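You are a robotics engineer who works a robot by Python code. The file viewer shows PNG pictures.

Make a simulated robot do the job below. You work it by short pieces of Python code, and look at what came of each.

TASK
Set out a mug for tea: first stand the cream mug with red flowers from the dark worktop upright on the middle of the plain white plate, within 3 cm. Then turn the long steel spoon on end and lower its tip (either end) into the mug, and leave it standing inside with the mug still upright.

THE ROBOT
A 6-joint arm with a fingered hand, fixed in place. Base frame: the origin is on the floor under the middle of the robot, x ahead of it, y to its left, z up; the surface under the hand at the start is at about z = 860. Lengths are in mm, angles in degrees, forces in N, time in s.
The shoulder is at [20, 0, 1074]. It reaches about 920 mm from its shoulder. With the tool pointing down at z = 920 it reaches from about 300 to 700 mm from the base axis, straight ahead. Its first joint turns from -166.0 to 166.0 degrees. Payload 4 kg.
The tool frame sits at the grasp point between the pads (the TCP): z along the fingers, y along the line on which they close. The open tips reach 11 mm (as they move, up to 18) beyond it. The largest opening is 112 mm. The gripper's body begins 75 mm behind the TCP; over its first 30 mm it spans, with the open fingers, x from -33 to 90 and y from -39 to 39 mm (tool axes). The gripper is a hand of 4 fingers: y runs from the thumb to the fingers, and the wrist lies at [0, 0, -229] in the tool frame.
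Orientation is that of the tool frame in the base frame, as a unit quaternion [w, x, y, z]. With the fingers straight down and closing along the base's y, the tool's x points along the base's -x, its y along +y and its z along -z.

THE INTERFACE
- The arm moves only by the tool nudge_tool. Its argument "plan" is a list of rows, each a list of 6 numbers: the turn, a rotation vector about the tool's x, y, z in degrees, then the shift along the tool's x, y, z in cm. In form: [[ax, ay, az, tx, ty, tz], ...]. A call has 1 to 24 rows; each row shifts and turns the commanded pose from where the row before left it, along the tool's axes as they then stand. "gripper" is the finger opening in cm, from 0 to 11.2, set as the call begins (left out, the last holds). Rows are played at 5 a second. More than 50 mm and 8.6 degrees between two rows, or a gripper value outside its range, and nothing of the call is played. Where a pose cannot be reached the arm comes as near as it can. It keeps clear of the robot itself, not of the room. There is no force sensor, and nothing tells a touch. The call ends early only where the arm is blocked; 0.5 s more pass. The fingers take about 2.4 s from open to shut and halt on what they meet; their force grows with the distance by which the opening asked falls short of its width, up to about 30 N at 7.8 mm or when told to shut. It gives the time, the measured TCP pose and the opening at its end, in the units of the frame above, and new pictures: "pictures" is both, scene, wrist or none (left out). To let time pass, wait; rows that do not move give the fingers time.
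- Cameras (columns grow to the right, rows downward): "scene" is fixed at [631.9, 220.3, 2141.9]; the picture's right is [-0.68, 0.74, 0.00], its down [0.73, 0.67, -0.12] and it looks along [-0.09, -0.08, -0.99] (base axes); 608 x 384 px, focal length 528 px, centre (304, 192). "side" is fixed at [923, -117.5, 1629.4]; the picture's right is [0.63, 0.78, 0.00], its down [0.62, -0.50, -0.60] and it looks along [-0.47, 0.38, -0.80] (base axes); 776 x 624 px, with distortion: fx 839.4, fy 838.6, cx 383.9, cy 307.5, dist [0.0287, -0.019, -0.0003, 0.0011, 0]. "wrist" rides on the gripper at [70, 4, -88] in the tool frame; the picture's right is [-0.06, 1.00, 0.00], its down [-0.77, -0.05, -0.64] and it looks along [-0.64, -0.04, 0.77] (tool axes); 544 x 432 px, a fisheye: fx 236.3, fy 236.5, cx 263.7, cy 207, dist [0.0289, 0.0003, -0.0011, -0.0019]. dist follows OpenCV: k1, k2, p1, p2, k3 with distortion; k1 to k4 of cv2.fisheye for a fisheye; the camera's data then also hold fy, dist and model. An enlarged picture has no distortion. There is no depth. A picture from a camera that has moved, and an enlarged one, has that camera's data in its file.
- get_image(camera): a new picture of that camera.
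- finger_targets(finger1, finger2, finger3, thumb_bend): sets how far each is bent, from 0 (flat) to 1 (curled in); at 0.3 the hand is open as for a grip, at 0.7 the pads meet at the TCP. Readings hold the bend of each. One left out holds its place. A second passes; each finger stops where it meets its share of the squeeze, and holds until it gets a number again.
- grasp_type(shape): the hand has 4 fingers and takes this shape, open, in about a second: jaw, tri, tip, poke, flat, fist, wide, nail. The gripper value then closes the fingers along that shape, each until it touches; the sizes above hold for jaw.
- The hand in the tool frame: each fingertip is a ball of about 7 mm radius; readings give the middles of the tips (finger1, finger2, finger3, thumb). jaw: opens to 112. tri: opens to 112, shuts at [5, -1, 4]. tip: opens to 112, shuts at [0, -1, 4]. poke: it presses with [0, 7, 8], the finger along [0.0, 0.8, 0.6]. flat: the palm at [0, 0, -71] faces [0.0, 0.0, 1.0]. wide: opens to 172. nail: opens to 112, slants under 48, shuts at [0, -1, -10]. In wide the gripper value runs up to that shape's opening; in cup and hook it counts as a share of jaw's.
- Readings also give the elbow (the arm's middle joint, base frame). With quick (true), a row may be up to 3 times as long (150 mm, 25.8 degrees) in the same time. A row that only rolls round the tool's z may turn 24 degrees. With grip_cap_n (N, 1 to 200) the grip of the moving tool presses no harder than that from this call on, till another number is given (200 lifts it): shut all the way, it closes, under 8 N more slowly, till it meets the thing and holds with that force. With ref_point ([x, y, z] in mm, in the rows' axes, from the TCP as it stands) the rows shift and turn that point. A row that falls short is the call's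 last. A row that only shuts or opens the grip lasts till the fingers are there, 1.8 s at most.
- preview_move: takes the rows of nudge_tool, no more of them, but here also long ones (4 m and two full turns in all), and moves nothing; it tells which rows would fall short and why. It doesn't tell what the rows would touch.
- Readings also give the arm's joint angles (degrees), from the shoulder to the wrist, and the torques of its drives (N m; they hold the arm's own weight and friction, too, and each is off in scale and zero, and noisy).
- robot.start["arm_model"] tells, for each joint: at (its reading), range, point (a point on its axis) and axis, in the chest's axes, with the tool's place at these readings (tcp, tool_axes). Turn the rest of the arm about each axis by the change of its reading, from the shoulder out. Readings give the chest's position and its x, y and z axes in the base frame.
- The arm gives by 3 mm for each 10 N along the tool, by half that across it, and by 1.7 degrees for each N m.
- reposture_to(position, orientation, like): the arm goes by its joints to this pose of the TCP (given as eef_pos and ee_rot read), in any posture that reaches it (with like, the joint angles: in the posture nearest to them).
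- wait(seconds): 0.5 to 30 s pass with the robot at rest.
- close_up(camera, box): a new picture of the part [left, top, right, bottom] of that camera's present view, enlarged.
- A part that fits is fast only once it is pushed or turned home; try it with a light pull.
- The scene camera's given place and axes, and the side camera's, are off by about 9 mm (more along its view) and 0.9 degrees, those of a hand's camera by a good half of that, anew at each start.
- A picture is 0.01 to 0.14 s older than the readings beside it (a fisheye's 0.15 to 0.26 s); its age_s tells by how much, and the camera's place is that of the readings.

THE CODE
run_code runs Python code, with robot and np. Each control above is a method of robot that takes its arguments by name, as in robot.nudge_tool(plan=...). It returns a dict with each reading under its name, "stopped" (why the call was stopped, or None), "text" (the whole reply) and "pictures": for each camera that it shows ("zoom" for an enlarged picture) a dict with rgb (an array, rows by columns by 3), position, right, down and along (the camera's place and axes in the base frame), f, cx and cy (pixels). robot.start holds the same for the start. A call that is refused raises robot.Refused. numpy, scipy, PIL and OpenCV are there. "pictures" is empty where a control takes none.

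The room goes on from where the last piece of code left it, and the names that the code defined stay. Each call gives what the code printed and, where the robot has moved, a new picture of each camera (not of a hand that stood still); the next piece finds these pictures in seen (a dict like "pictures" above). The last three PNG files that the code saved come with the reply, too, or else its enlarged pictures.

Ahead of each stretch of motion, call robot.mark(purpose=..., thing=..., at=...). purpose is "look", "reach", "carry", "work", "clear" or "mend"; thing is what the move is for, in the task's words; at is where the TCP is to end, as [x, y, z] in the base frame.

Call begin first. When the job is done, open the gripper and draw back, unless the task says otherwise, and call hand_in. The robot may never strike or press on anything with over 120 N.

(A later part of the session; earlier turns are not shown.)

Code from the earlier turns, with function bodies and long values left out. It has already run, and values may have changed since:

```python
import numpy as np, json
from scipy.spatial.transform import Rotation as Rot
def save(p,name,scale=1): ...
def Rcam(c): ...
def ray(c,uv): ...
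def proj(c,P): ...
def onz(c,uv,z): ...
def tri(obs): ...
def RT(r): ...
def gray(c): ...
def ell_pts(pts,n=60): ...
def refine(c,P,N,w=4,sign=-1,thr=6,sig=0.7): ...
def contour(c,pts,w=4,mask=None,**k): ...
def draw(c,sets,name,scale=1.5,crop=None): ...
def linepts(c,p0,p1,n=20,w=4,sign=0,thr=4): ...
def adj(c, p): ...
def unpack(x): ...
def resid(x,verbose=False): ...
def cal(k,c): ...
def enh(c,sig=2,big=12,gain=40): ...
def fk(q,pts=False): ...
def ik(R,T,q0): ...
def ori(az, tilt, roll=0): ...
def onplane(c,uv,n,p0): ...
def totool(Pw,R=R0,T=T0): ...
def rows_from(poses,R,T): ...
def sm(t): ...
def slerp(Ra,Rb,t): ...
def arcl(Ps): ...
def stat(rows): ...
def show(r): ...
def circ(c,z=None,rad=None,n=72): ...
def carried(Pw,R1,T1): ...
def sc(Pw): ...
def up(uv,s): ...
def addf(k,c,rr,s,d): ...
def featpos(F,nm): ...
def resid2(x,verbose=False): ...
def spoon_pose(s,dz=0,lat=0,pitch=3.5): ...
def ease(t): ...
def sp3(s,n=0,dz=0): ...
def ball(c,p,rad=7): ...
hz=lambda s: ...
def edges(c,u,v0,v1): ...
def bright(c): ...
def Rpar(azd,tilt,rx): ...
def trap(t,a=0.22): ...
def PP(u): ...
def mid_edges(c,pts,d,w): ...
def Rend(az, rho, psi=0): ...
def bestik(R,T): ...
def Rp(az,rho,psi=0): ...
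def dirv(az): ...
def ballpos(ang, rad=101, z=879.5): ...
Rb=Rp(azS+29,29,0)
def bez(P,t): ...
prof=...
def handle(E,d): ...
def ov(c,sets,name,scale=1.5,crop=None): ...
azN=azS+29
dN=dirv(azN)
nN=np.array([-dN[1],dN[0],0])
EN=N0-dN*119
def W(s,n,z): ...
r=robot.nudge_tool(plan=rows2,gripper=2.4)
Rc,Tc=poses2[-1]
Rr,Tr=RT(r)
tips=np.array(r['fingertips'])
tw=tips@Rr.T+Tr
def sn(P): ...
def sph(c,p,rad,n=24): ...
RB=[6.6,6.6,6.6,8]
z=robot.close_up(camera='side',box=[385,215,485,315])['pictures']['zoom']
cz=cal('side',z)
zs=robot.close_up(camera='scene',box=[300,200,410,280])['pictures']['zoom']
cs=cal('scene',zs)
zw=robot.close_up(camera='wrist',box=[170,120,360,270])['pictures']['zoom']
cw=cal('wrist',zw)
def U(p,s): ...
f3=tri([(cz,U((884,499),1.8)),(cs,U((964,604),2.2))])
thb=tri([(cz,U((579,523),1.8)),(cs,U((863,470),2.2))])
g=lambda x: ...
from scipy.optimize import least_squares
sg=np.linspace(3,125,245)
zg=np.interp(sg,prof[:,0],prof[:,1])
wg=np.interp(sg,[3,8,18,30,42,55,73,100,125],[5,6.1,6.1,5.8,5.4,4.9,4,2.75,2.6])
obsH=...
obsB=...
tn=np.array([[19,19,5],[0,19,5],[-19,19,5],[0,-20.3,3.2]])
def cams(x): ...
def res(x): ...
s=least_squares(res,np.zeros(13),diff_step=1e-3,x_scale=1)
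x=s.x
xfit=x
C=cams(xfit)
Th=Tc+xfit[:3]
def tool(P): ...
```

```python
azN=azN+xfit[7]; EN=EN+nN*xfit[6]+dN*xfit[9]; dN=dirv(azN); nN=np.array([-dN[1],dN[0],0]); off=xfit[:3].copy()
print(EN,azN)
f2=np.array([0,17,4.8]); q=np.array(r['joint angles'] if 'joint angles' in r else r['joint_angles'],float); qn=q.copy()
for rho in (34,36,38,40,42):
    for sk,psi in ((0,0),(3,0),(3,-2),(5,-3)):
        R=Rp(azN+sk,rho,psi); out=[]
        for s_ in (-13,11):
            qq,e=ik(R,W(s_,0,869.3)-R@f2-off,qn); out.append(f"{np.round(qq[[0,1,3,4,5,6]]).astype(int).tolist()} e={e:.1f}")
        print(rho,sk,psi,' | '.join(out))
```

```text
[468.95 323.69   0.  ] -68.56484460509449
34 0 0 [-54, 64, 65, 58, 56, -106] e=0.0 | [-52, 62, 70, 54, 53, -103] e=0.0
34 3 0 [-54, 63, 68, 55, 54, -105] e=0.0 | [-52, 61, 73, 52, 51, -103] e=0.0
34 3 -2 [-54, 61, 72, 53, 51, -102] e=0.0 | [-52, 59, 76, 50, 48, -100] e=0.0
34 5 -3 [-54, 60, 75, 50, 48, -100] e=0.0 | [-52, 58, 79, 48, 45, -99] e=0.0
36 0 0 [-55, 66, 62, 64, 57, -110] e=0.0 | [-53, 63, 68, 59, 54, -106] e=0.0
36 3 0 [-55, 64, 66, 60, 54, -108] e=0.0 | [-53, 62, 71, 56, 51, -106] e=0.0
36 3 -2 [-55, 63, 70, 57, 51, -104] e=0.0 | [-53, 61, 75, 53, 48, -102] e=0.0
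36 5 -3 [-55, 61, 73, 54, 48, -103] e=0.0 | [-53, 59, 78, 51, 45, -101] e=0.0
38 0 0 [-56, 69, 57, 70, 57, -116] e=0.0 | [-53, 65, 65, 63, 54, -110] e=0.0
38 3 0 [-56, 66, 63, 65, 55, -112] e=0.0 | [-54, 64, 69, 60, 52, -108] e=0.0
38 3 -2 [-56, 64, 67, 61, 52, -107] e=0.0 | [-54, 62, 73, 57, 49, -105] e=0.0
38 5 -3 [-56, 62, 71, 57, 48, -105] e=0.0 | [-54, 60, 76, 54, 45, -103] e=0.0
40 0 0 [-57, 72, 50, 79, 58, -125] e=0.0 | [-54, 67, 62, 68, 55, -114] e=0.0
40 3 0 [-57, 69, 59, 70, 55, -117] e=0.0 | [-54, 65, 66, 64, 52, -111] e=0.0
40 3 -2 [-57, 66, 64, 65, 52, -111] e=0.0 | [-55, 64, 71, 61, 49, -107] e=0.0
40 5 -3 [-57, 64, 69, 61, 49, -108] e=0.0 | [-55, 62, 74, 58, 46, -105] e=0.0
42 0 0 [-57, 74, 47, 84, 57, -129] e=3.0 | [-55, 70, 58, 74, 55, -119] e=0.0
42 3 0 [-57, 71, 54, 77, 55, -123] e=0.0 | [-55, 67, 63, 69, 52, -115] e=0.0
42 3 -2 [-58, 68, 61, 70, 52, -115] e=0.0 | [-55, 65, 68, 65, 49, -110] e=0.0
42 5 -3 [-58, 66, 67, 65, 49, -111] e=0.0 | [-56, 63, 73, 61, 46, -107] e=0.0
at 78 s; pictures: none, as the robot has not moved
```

```python
Rg=Rp(azN+2,38,0)
pf0=Rc@np.array([0,19,5])+Tc+off
pf1=W(-12,-0.7,869.8)
poses=[]
for i in range(1,7):
    u=trap(i/6,0.3); R=slerp(Rc,Rg,u); p=pf0+(pf1-pf0)*u
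    poses.append((R,p-R@(np.array([0,19,5])*(1-u)+f2*u)-off))
rows=rows_from(poses,Rc,Tc); stat(rows)
pv=robot.preview_move(plan=rows)['text']; print(pv)
if 'every row is in reach' in pv:
    robot.mark(purpose='mend',thing='long steel spoon',at=[float(v) for v in np.round(W(11,0,869.8)-Rg@f2)])
    r=robot.nudge_tool(plan=rows,gripper=2.0); Rc,Tc=poses[-1]
    print(r['text']); print(Tc)
def look(sidebox=[385,220,485,320],scbox=[320,205,420,275],wbox=[170,120,360,270],E=None):
    global cz,cs,cw
    tips=np.array(r['fingertips']); tips[:,0]=[19,0,-19,0]; tw=tips@Rc.T+Tc+off; print(sn(tw))
    H=handle(EN,dN)
    cz=cal('side',robot.close_up(camera='side',box=sidebox)['pictures']['zoom'])
    ov(cz,[H]+[sph(cz,p,k) for p,k in zip(tw,RB)],'z1.png',1.8)
    cs=cal('scene',robot.close_up(camera='scene',box=scbox)['pictures']['zoom'])
    ov(cs,[H]+[sph(cs,p,k,12) for p,k in zip(tw,RB)],'z2.png',2.2)
    cw=cal('wrist',robot.close_up(camera='wrist',box=wbox)['pictures']['zoom'])
    cw['position']=Tc+off+Rc@camT
    ov(cw,[H]+[sph(cw,p,k) for p,k in zip(tw,RB)],'z3.png',2.2)
camT=(C[2]['position']-Th)@Rb; print('camT',camT)
RB=[6.7,6.7,6.7,8]
look()
```

```text
n 6 mm [0. 1. 2. 2. 1. 0.] deg [0.6 1.8 2.2 2.2 1.8 0.6]
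every row is in reach
fingertips at the last pose, as now bent (base frame): [[448.0, 326.0, 869.0], [465.0, 334.0, 869.0], [483.0, 341.0, 869.0], [477.0, 307.0, 894.0]]
time: 79.0
eef_pos: [469.9, 323.4, 884.8]
ee_rot: [0.066, -0.192, 0.926, -0.318]
grip_width: 21.1
shape: jaw
bend: [0.63, 0.63, 0.63, 0.62]
fingertips: [[20.0, 16.6, 5.2], [0.3, 16.8, 4.1], [-18.9, 17.2, 3.7], [0.3, -18.1, 3.1]]
joint angles: [-55.7, 67.0, 0.0, 61.0, 66.4, 55.5, -113.3]
joint torques: [0.49, -21.85, -1.34, -4.43, 0.71, -0.32, -0.16]
elbow: [226.9, 310.4, 1193.9]
joints allow a turn about the tool's z of: [280.0, -60.0]
chest position: [0.6, 1.1, 1074.5]
chest axes: [[1.0, 0.0, 0.0], [0.0, 1.0, 0.0], [0.0, 0.0, 1.0]]
[468.93 322.6  885.05]
camT [ 72.51   6.8  -88.1 ]
[[-10.78 -19.67 869.73]
 [-12.27  -0.71 870.47]
 [-13.5   18.26 870.54]
 [ 14.6    0.23 892.75]]
at 79 s; pictures: scene, wrist, side, z1.png, z2.png, z3.png
```

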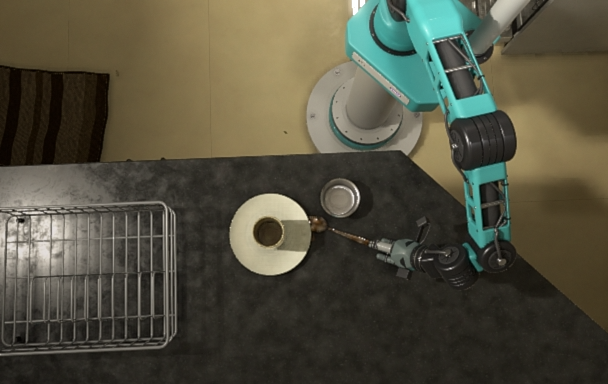

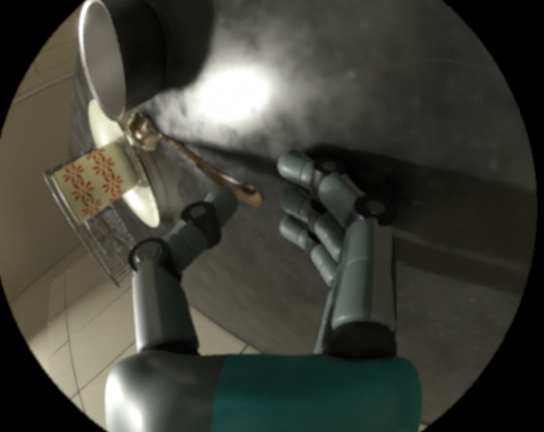

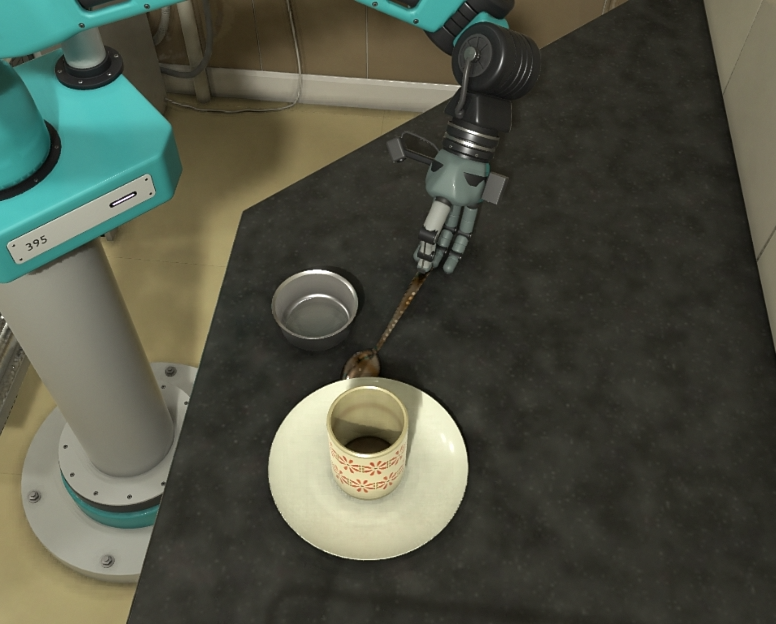

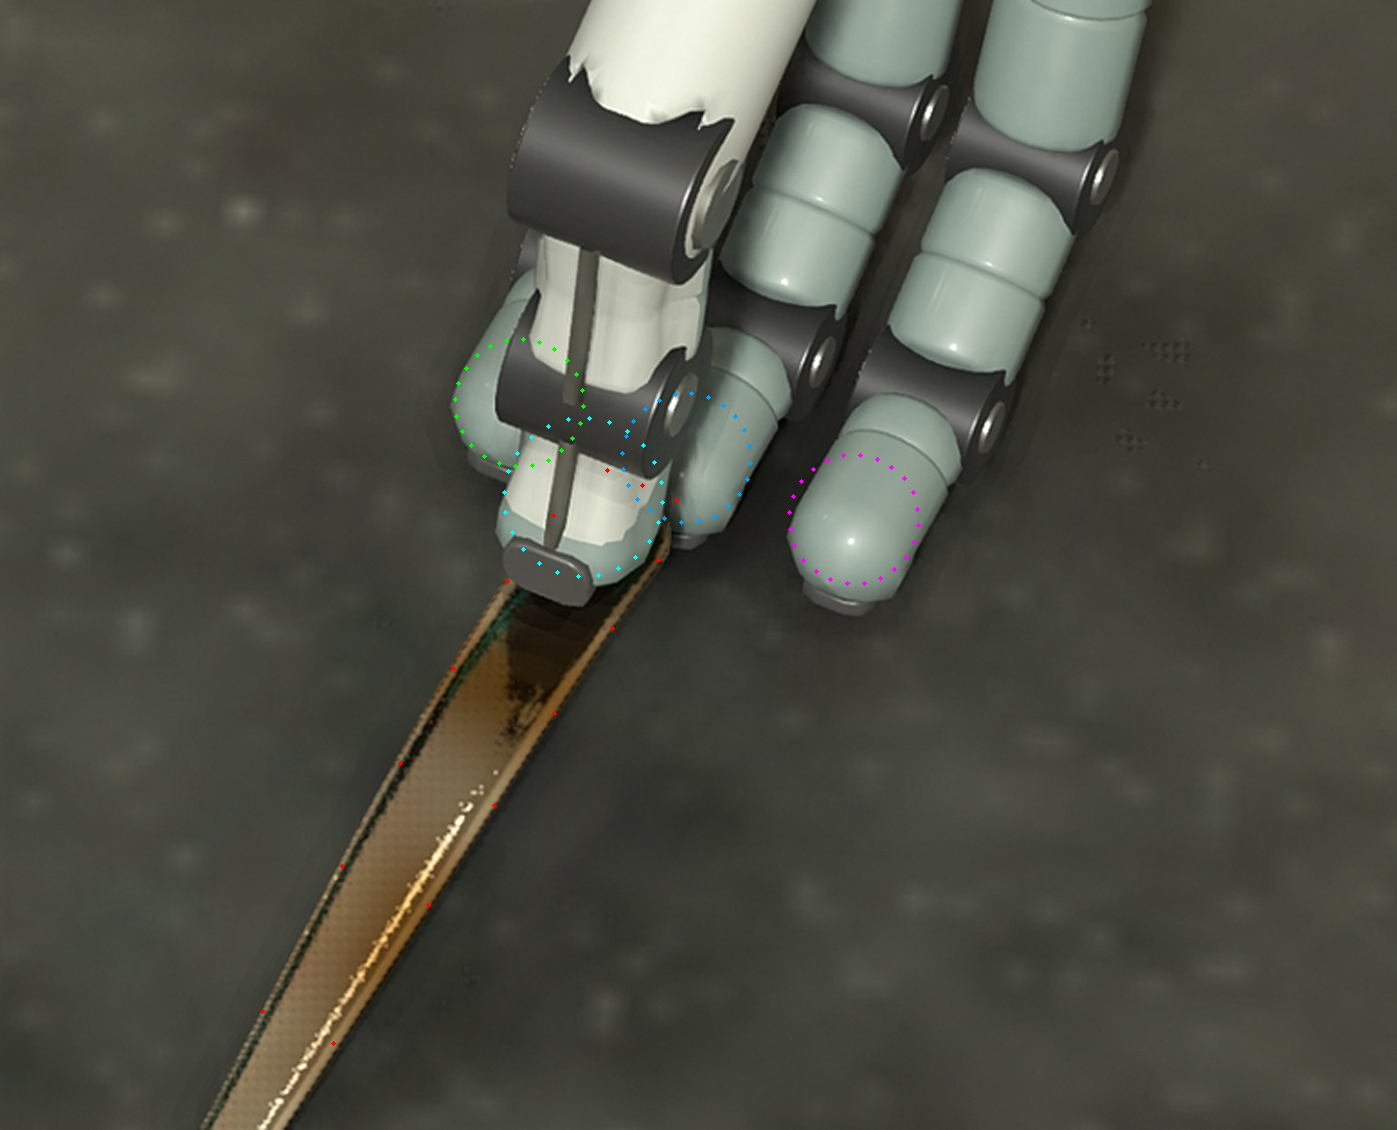

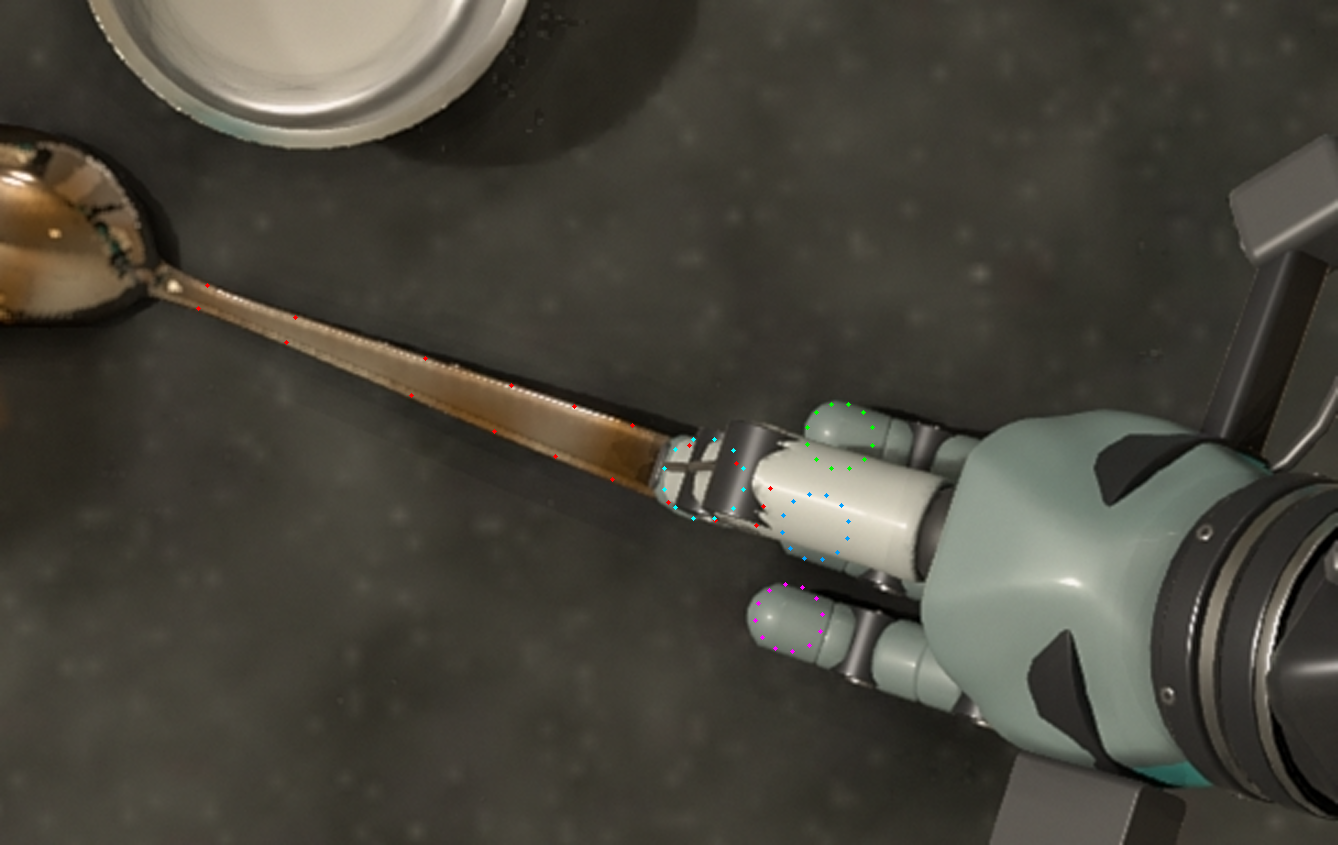

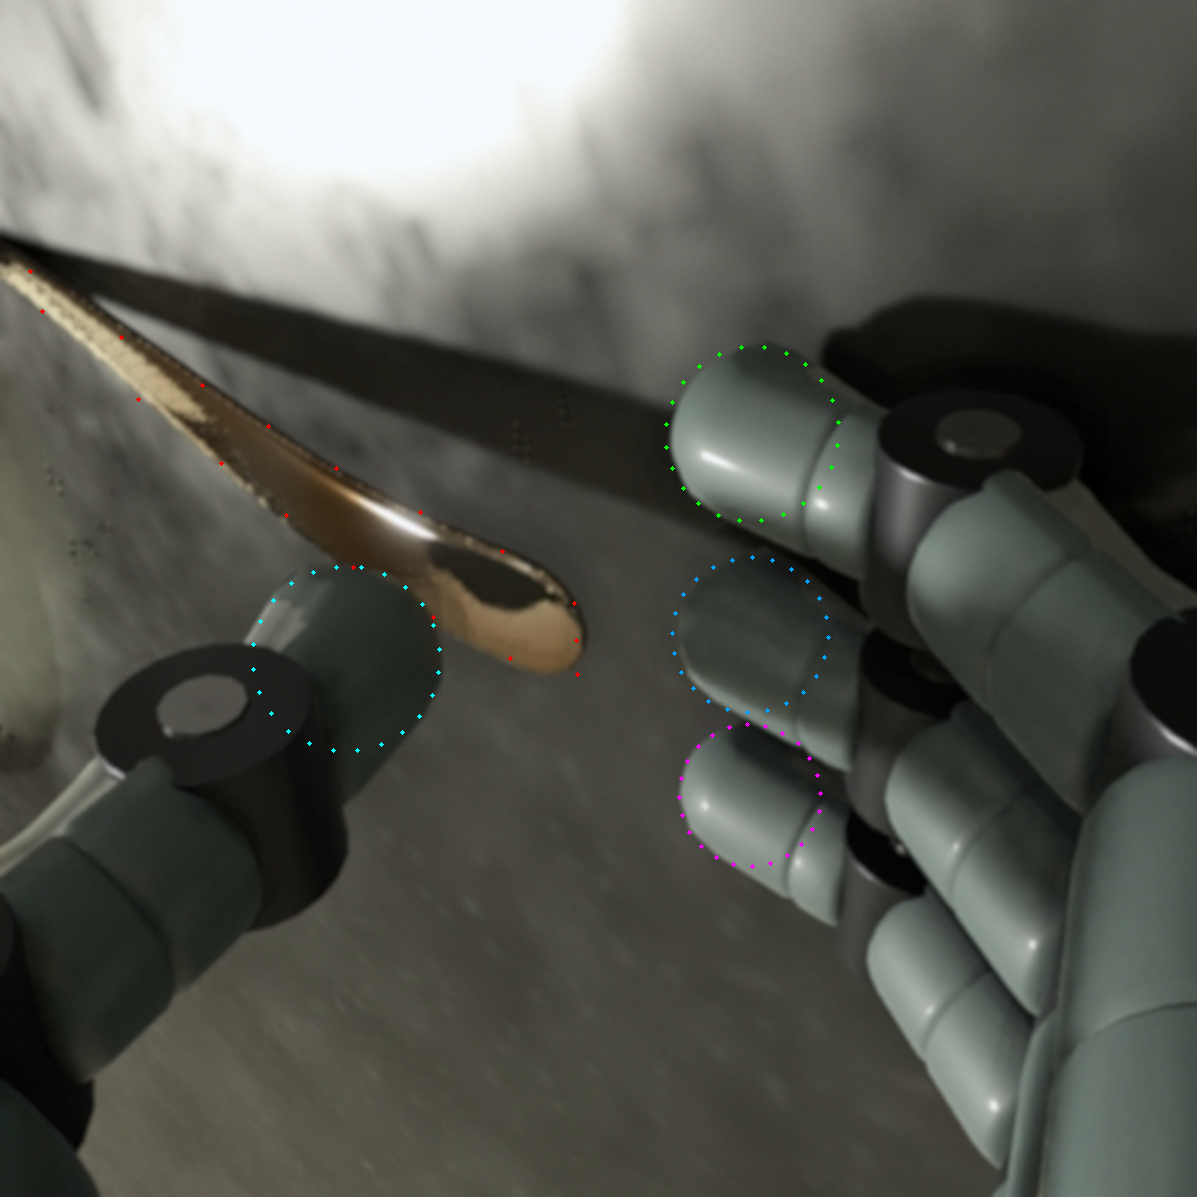

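```python
tn=np.array([[19,17,4.6],[0,17,4.6],[-19,17,4.6],[0,-18.2,3.0]])
obsH=[(2,2.2,-1,[(122,337),(203,392),(268,432),(336,471),(420,514),(500,548)]),(2,2.2,1,[(140,393),(221,462),(286,517),(460,642),(510,667)])]
obsB=[(0,1.8,2,(853,537)),(0,1.8,0,(516,408)),(0,1.8,3,(581,505)),(1,2.2,2,(781,618)),(1,2.2,0,(839,435)),(1,2.2,3,(699,477))]
def res2(x):
    c2=dict(cw); c2['position']=Tc+x[:3]+Rc@camT; C=[cz,cs,c2]; out=[]
    for k,s_,b,uv in obsB:
        p=Rc@tn[b]+Tc+x[:3]; c=C[k]; mm=np.linalg.norm(p-c['position'])/c['f']
        out+=list((proj(c,p)[0]-U(uv,s_))*mm/0.4)
    ctr=EN+np.outer(sg,dN)+np.outer(zg+0.27*(1-sg/119),[0,0,1])
    for k,s_,sd,pts in obsH:
        c=C[k]; mm=np.linalg.norm(ctr[50]-c['position'])/c['f']
        for uv in pts:
            u=U(uv,s_); i=np.argmin(np.linalg.norm(proj(c,ctr+np.outer(wg*sd,nN))-u,axis=1)); i=min(i,len(sg)-2)
            pe=proj(c,ctr[i:i+2]+np.outer((wg[i:i+2]+0.4)*sd,nN)); t=pe[1]-pe[0]; t/=np.linalg.norm(t); v=u-pe[0]
            out.append((t[0]*v[1]-t[1]*v[0])*mm/0.6)
    e=proj(c2,EN+[0,0,879.4])[0]-U((584,645),2.2); out.append(e[0]*0.17/0.5)
    return np.array(out)
s=least_squares(res2,off+0.01,diff_step=1e-3); print(s.x,np.sqrt(np.mean(s.fun**2)),np.sqrt(np.diag(np.linalg.inv(s.jac.T@s.jac))))
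print(sn(tn@Rc.T+Tc+s.x)); off2=s.x
print(r['joint torques'] if 'joint torques' in r else [k for k in r])
```

```text
[-0.34  1.69 -1.42] 0.707365851012334 [0.15 0.17 0.2 ]
[[-10.58 -19.47 869.54]
 [-11.24  -0.48 869.54]
 [-11.91  18.51 869.54]
 [ 15.49   0.45 892.47]]
[0.49, -21.85, -1.34, -4.43, 0.71, -0.32, -0.16]
at 79 s; pictures: none, as the robot has not moved
```

```python
off=off2.copy()
poses=[(Rc,Tc+dN*21*trap(i/6,0.3)+np.array([0,0,-0.1*i/6])) for i in range(1,7)]
rows=rows_from(poses,Rc,Tc); stat(rows)
r=robot.nudge_tool(plan=rows); Rc,Tc=poses[-1]
print(r['text']); print(Tc)
look(sidebox=[375,235,475,335])
```

```text
n 6 mm [1. 4. 5. 5. 4. 1.] deg [0. 0. 0. 0. 0. 0.]
time: 80.5
eef_pos: [477.9, 303.7, 882.9]
ee_rot: [0.065, -0.191, 0.926, -0.318]
grip_width: 21.4
shape: jaw
bend: [0.63, 0.63, 0.63, 0.62]
fingertips: [[20.0, 16.6, 5.2], [0.3, 16.8, 4.1], [-18.9, 17.2, 3.7], [0.3, -18.1, 3.1]]
joint angles: [-53.7, 64.5, 0.0, 66.8, 61.5, 52.9, -109.1]
joint torques: [0.75, -22.01, -1.34, -3.91, 0.58, -0.39, -0.09]
elbow: [237.6, 296.1, 1209.4]
joints allow a turn about the tool's z of: [280.0, -60.0]
chest position: [0.6, 1.1, 1074.5]
chest axes: [[1.0, 0.0, 0.0], [0.0, 1.0, 0.0], [0.0, 0.0, 1.0]]
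[476.61 303.05 884.95]
[[ 11.1  -19.45 869.21]
 [  9.61  -0.49 869.96]
 [  8.38  18.48 870.03]
 [ 36.48   0.45 892.23]]
at 81 s; pictures: scene, wrist, side, z1.png, z2.png, z3.png
```

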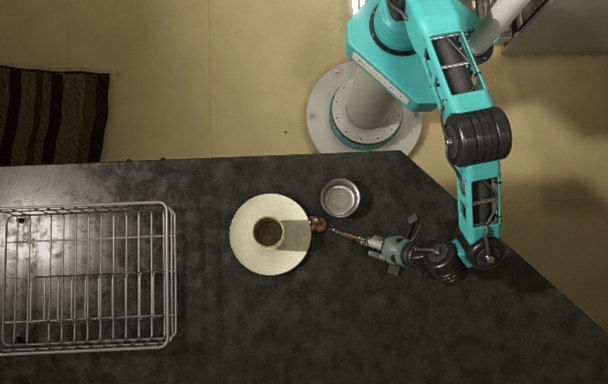

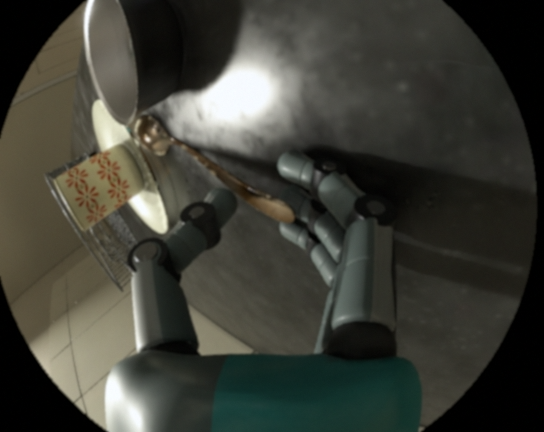

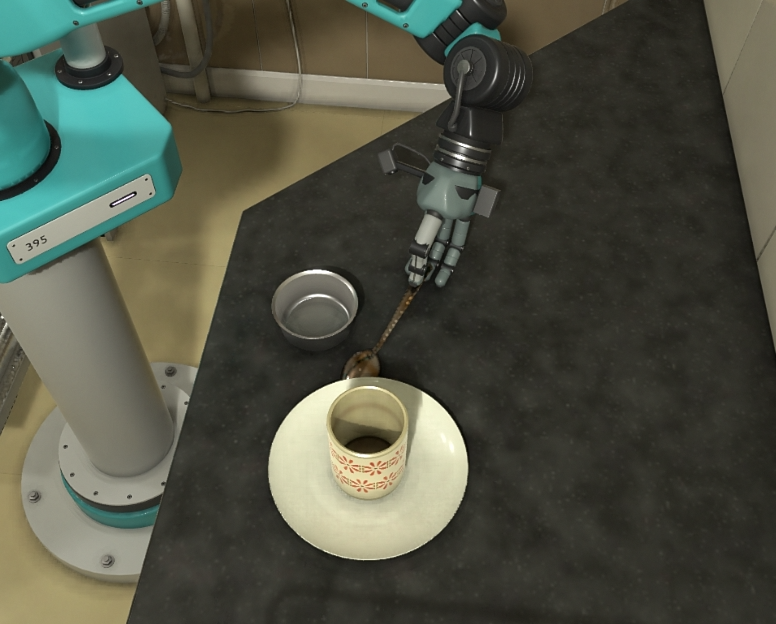

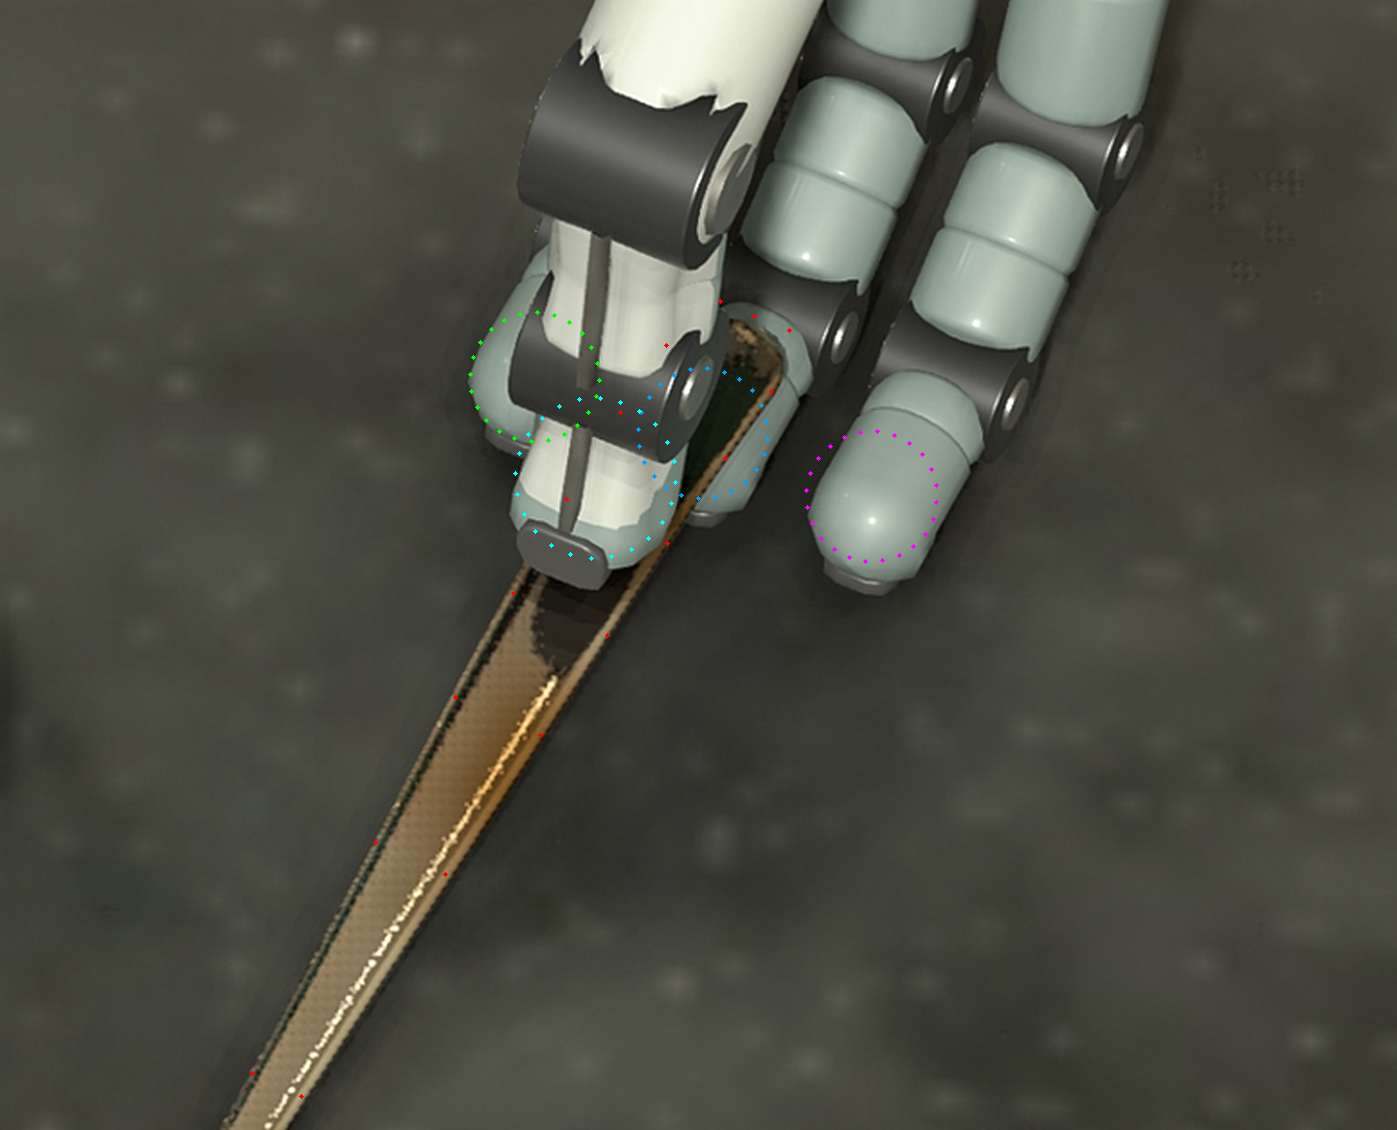

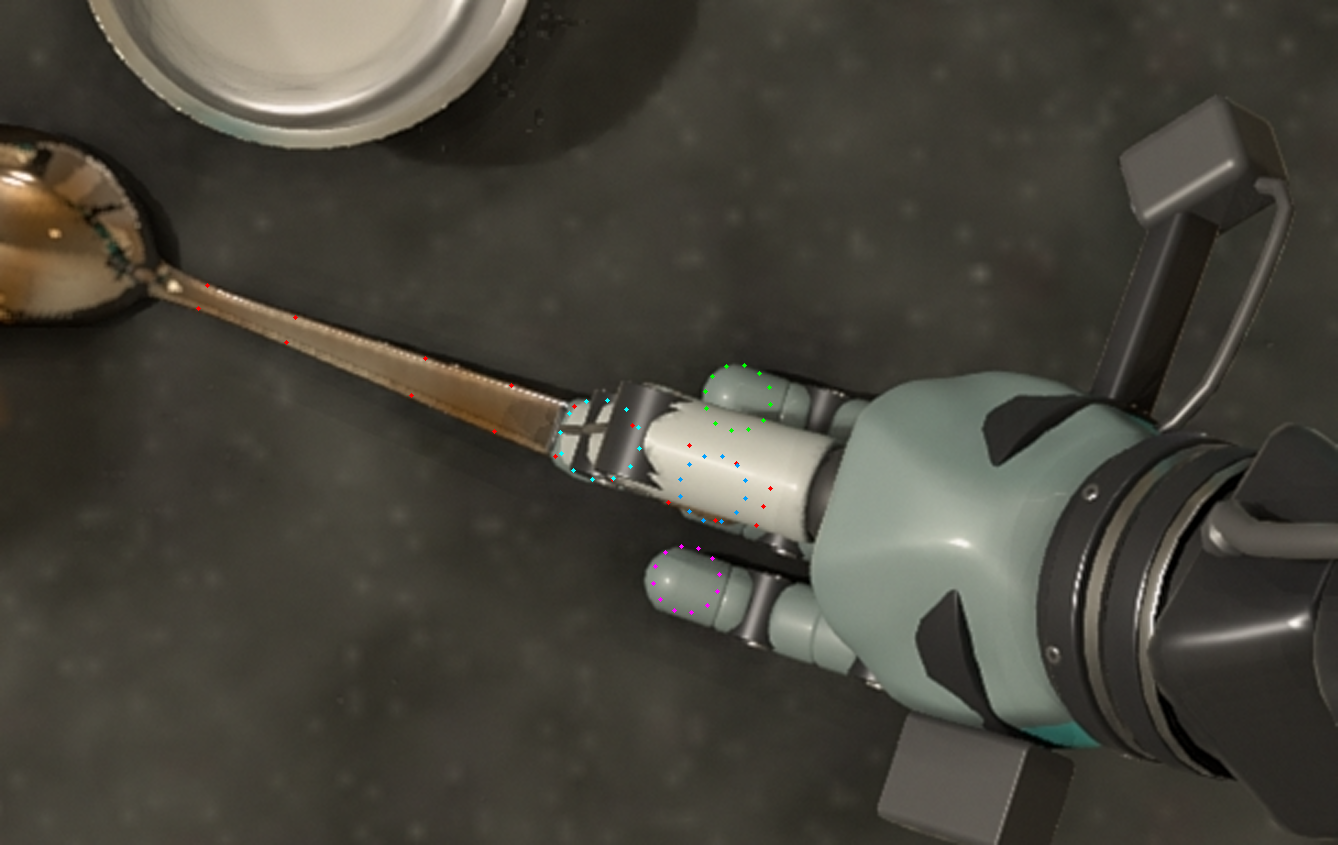

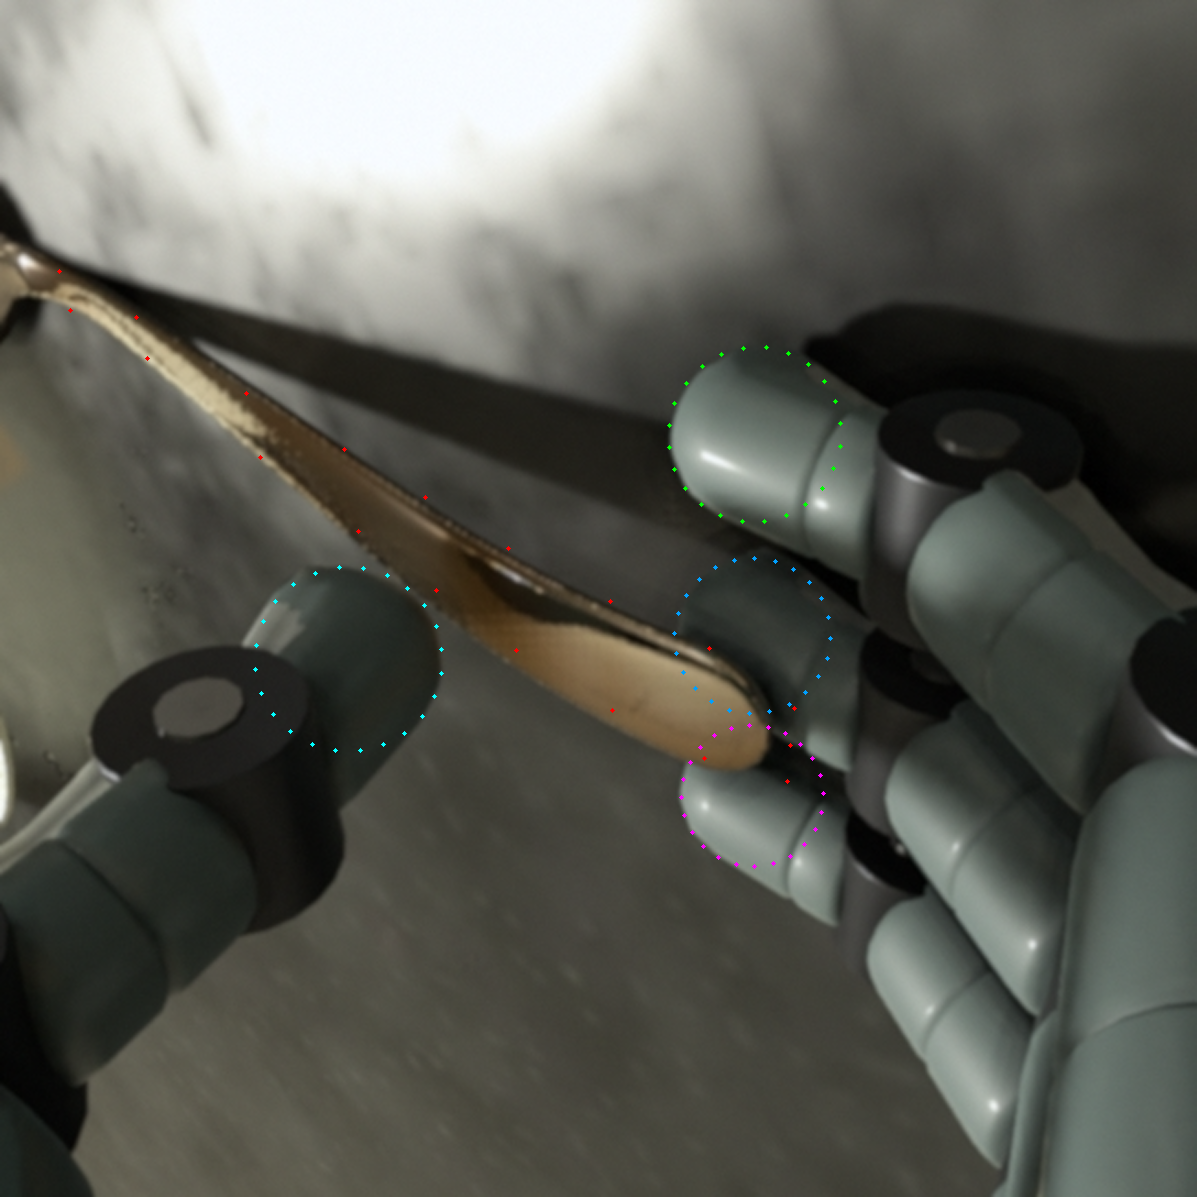

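```python
obsH=[(2,2.2,-1,[(245,392),(343,452),(422,502),(505,553),(606,604),(700,648)]),(2,2.2,1,[(258,462),(352,540),(430,602),(510,665),(606,722),(695,765)])]
obsB=[(0,1.8,2,(873,517)),(0,1.8,0,(534,387)),(0,1.8,3,(594,488)),(1,2.2,2,(678,581)),(1,2.2,0,(737,398)),(1,2.2,3,(591,440))]
def res3(x):
    o=res2(x)[:-1]; c2=dict(cw); c2['position']=Tc+x[:3]+Rc@camT
    e=proj(c2,EN+[0,0,879.4])[0]-U((769,740),2.2); return np.r_[o,e[0]*0.17/0.5]
s=least_squares(res3,off+0.01,diff_step=1e-3); print(s.x,np.sqrt(np.mean(s.fun**2)),np.sqrt(np.diag(np.linalg.inv(s.jac.T@s.jac))))
print(np.round(s.fun,1))
print(sn(tn@Rc.T+Tc+s.x)); off3=s.x
# plate, scoop
print('plate centre (s,n)',sn(np.array([621.6,111.0,875.6])),'bowl',sn(np.array([444.8,176.9,898])))
z4=cal('scene',robot.close_up(camera='scene',box=[290,200,350,245])['pictures']['zoom'])
ov(z4,[handle(EN,dN),np.array([W(s_,0,868) for s_ in range(120,200,10)])],'z1.png',2)
```

```text
[ 0.3   1.35 -2.8 ] 0.8850491870942194 [0.15 0.17 0.2 ]
[-1.1  0.3  1.1 -0.6  0.5  0.8 -0.1 -1.1 -0.3  1.2  2.1  0.5  0.6  0.2
  0.   0.   0.2  0.4  0.7 -0.1 -0.3 -0.5 -0.1  0.5  2.6]
[[ 10.97 -19.   868.05]
 [ 10.31  -0.01 868.05]
 [  9.64  18.98 868.05]
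 [ 37.04   0.93 890.99]]
plate centre (s,n) [[253.76  64.37 875.6 ]] bowl [[127.81 -76.12 898.  ]]
at 81 s; pictures: z1.png
```

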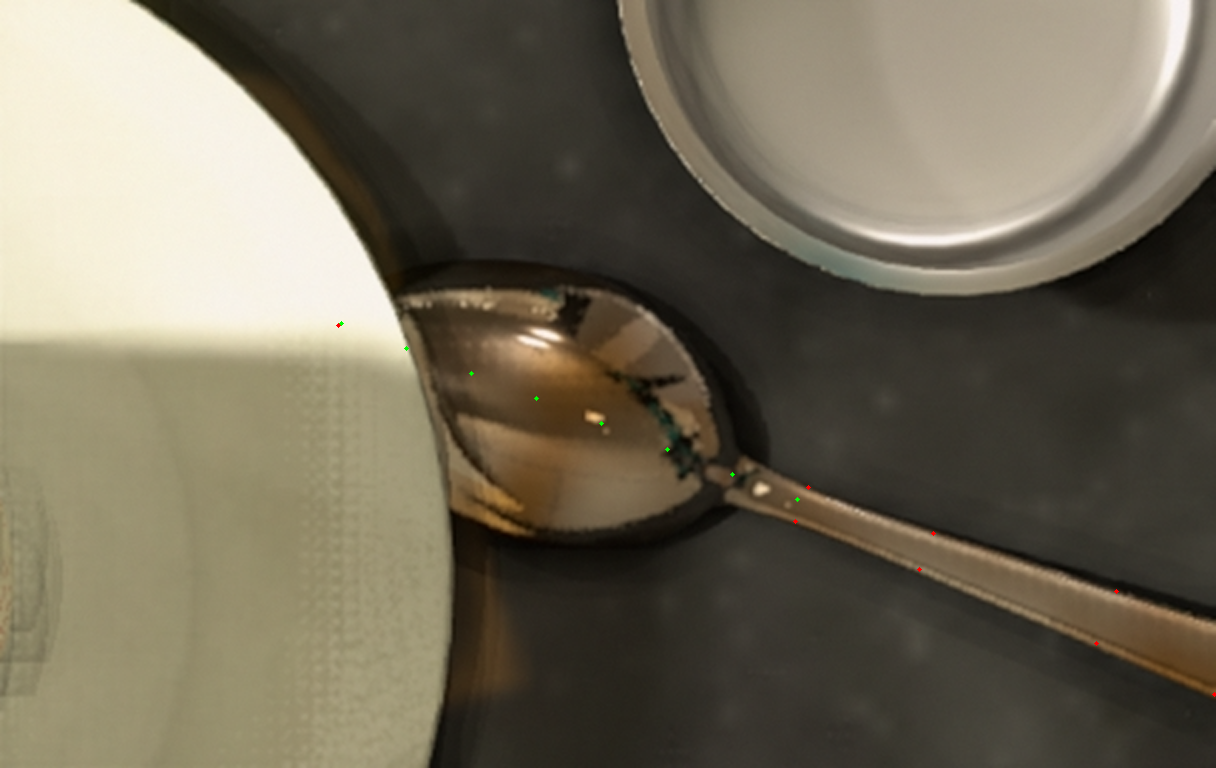

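```python
off=off3.copy(); EN=EN+dN*1.8
robot.mark(purpose='reach',thing='long steel spoon',at=[float(v) for v in np.round(Tc)])
r=robot.nudge_tool(plan=[[0,0,0,0,0,0]],gripper=0,grip_cap_n=5)
print(r['text'])
look(sidebox=[375,235,475,335])
```

```text
time: 81.8
eef_pos: [477.7, 303.8, 882.9]
ee_rot: [0.067, -0.191, 0.926, -0.319]
grip_width: 4.6
shape: jaw
bend: [0.72, 0.68, 0.71, 0.67]
fingertips: [[19.5, 2.8, 3.3], [0.4, 8.3, 4.6], [-18.9, 5.1, 4.1], [-0.6, -11.3, 3.1]]
joint angles: [-53.7, 64.5, 0.0, 66.8, 61.6, 52.9, -109.2]
joint torques: [0.78, -21.59, -1.27, -4.08, 0.64, -0.31, -0.14]
elbow: [237.4, 294.9, 1210.2]
joints allow a turn about the tool's z of: [280.0, -60.0]
chest position: [0.6, 1.1, 1074.5]
chest axes: [[1.0, 0.0, 0.0], [0.0, 1.0, 0.0], [0.0, 0.0, 1.0]]
[[ 19.55 -18.63 877.82]
 [ 15.36   0.23 873.41]
 [ 16.91  19.3  875.77]
 [ 29.87   0.74 886.66]]
at 82 s; pictures: scene, wrist, side, z1.png, z2.png, z3.png
```

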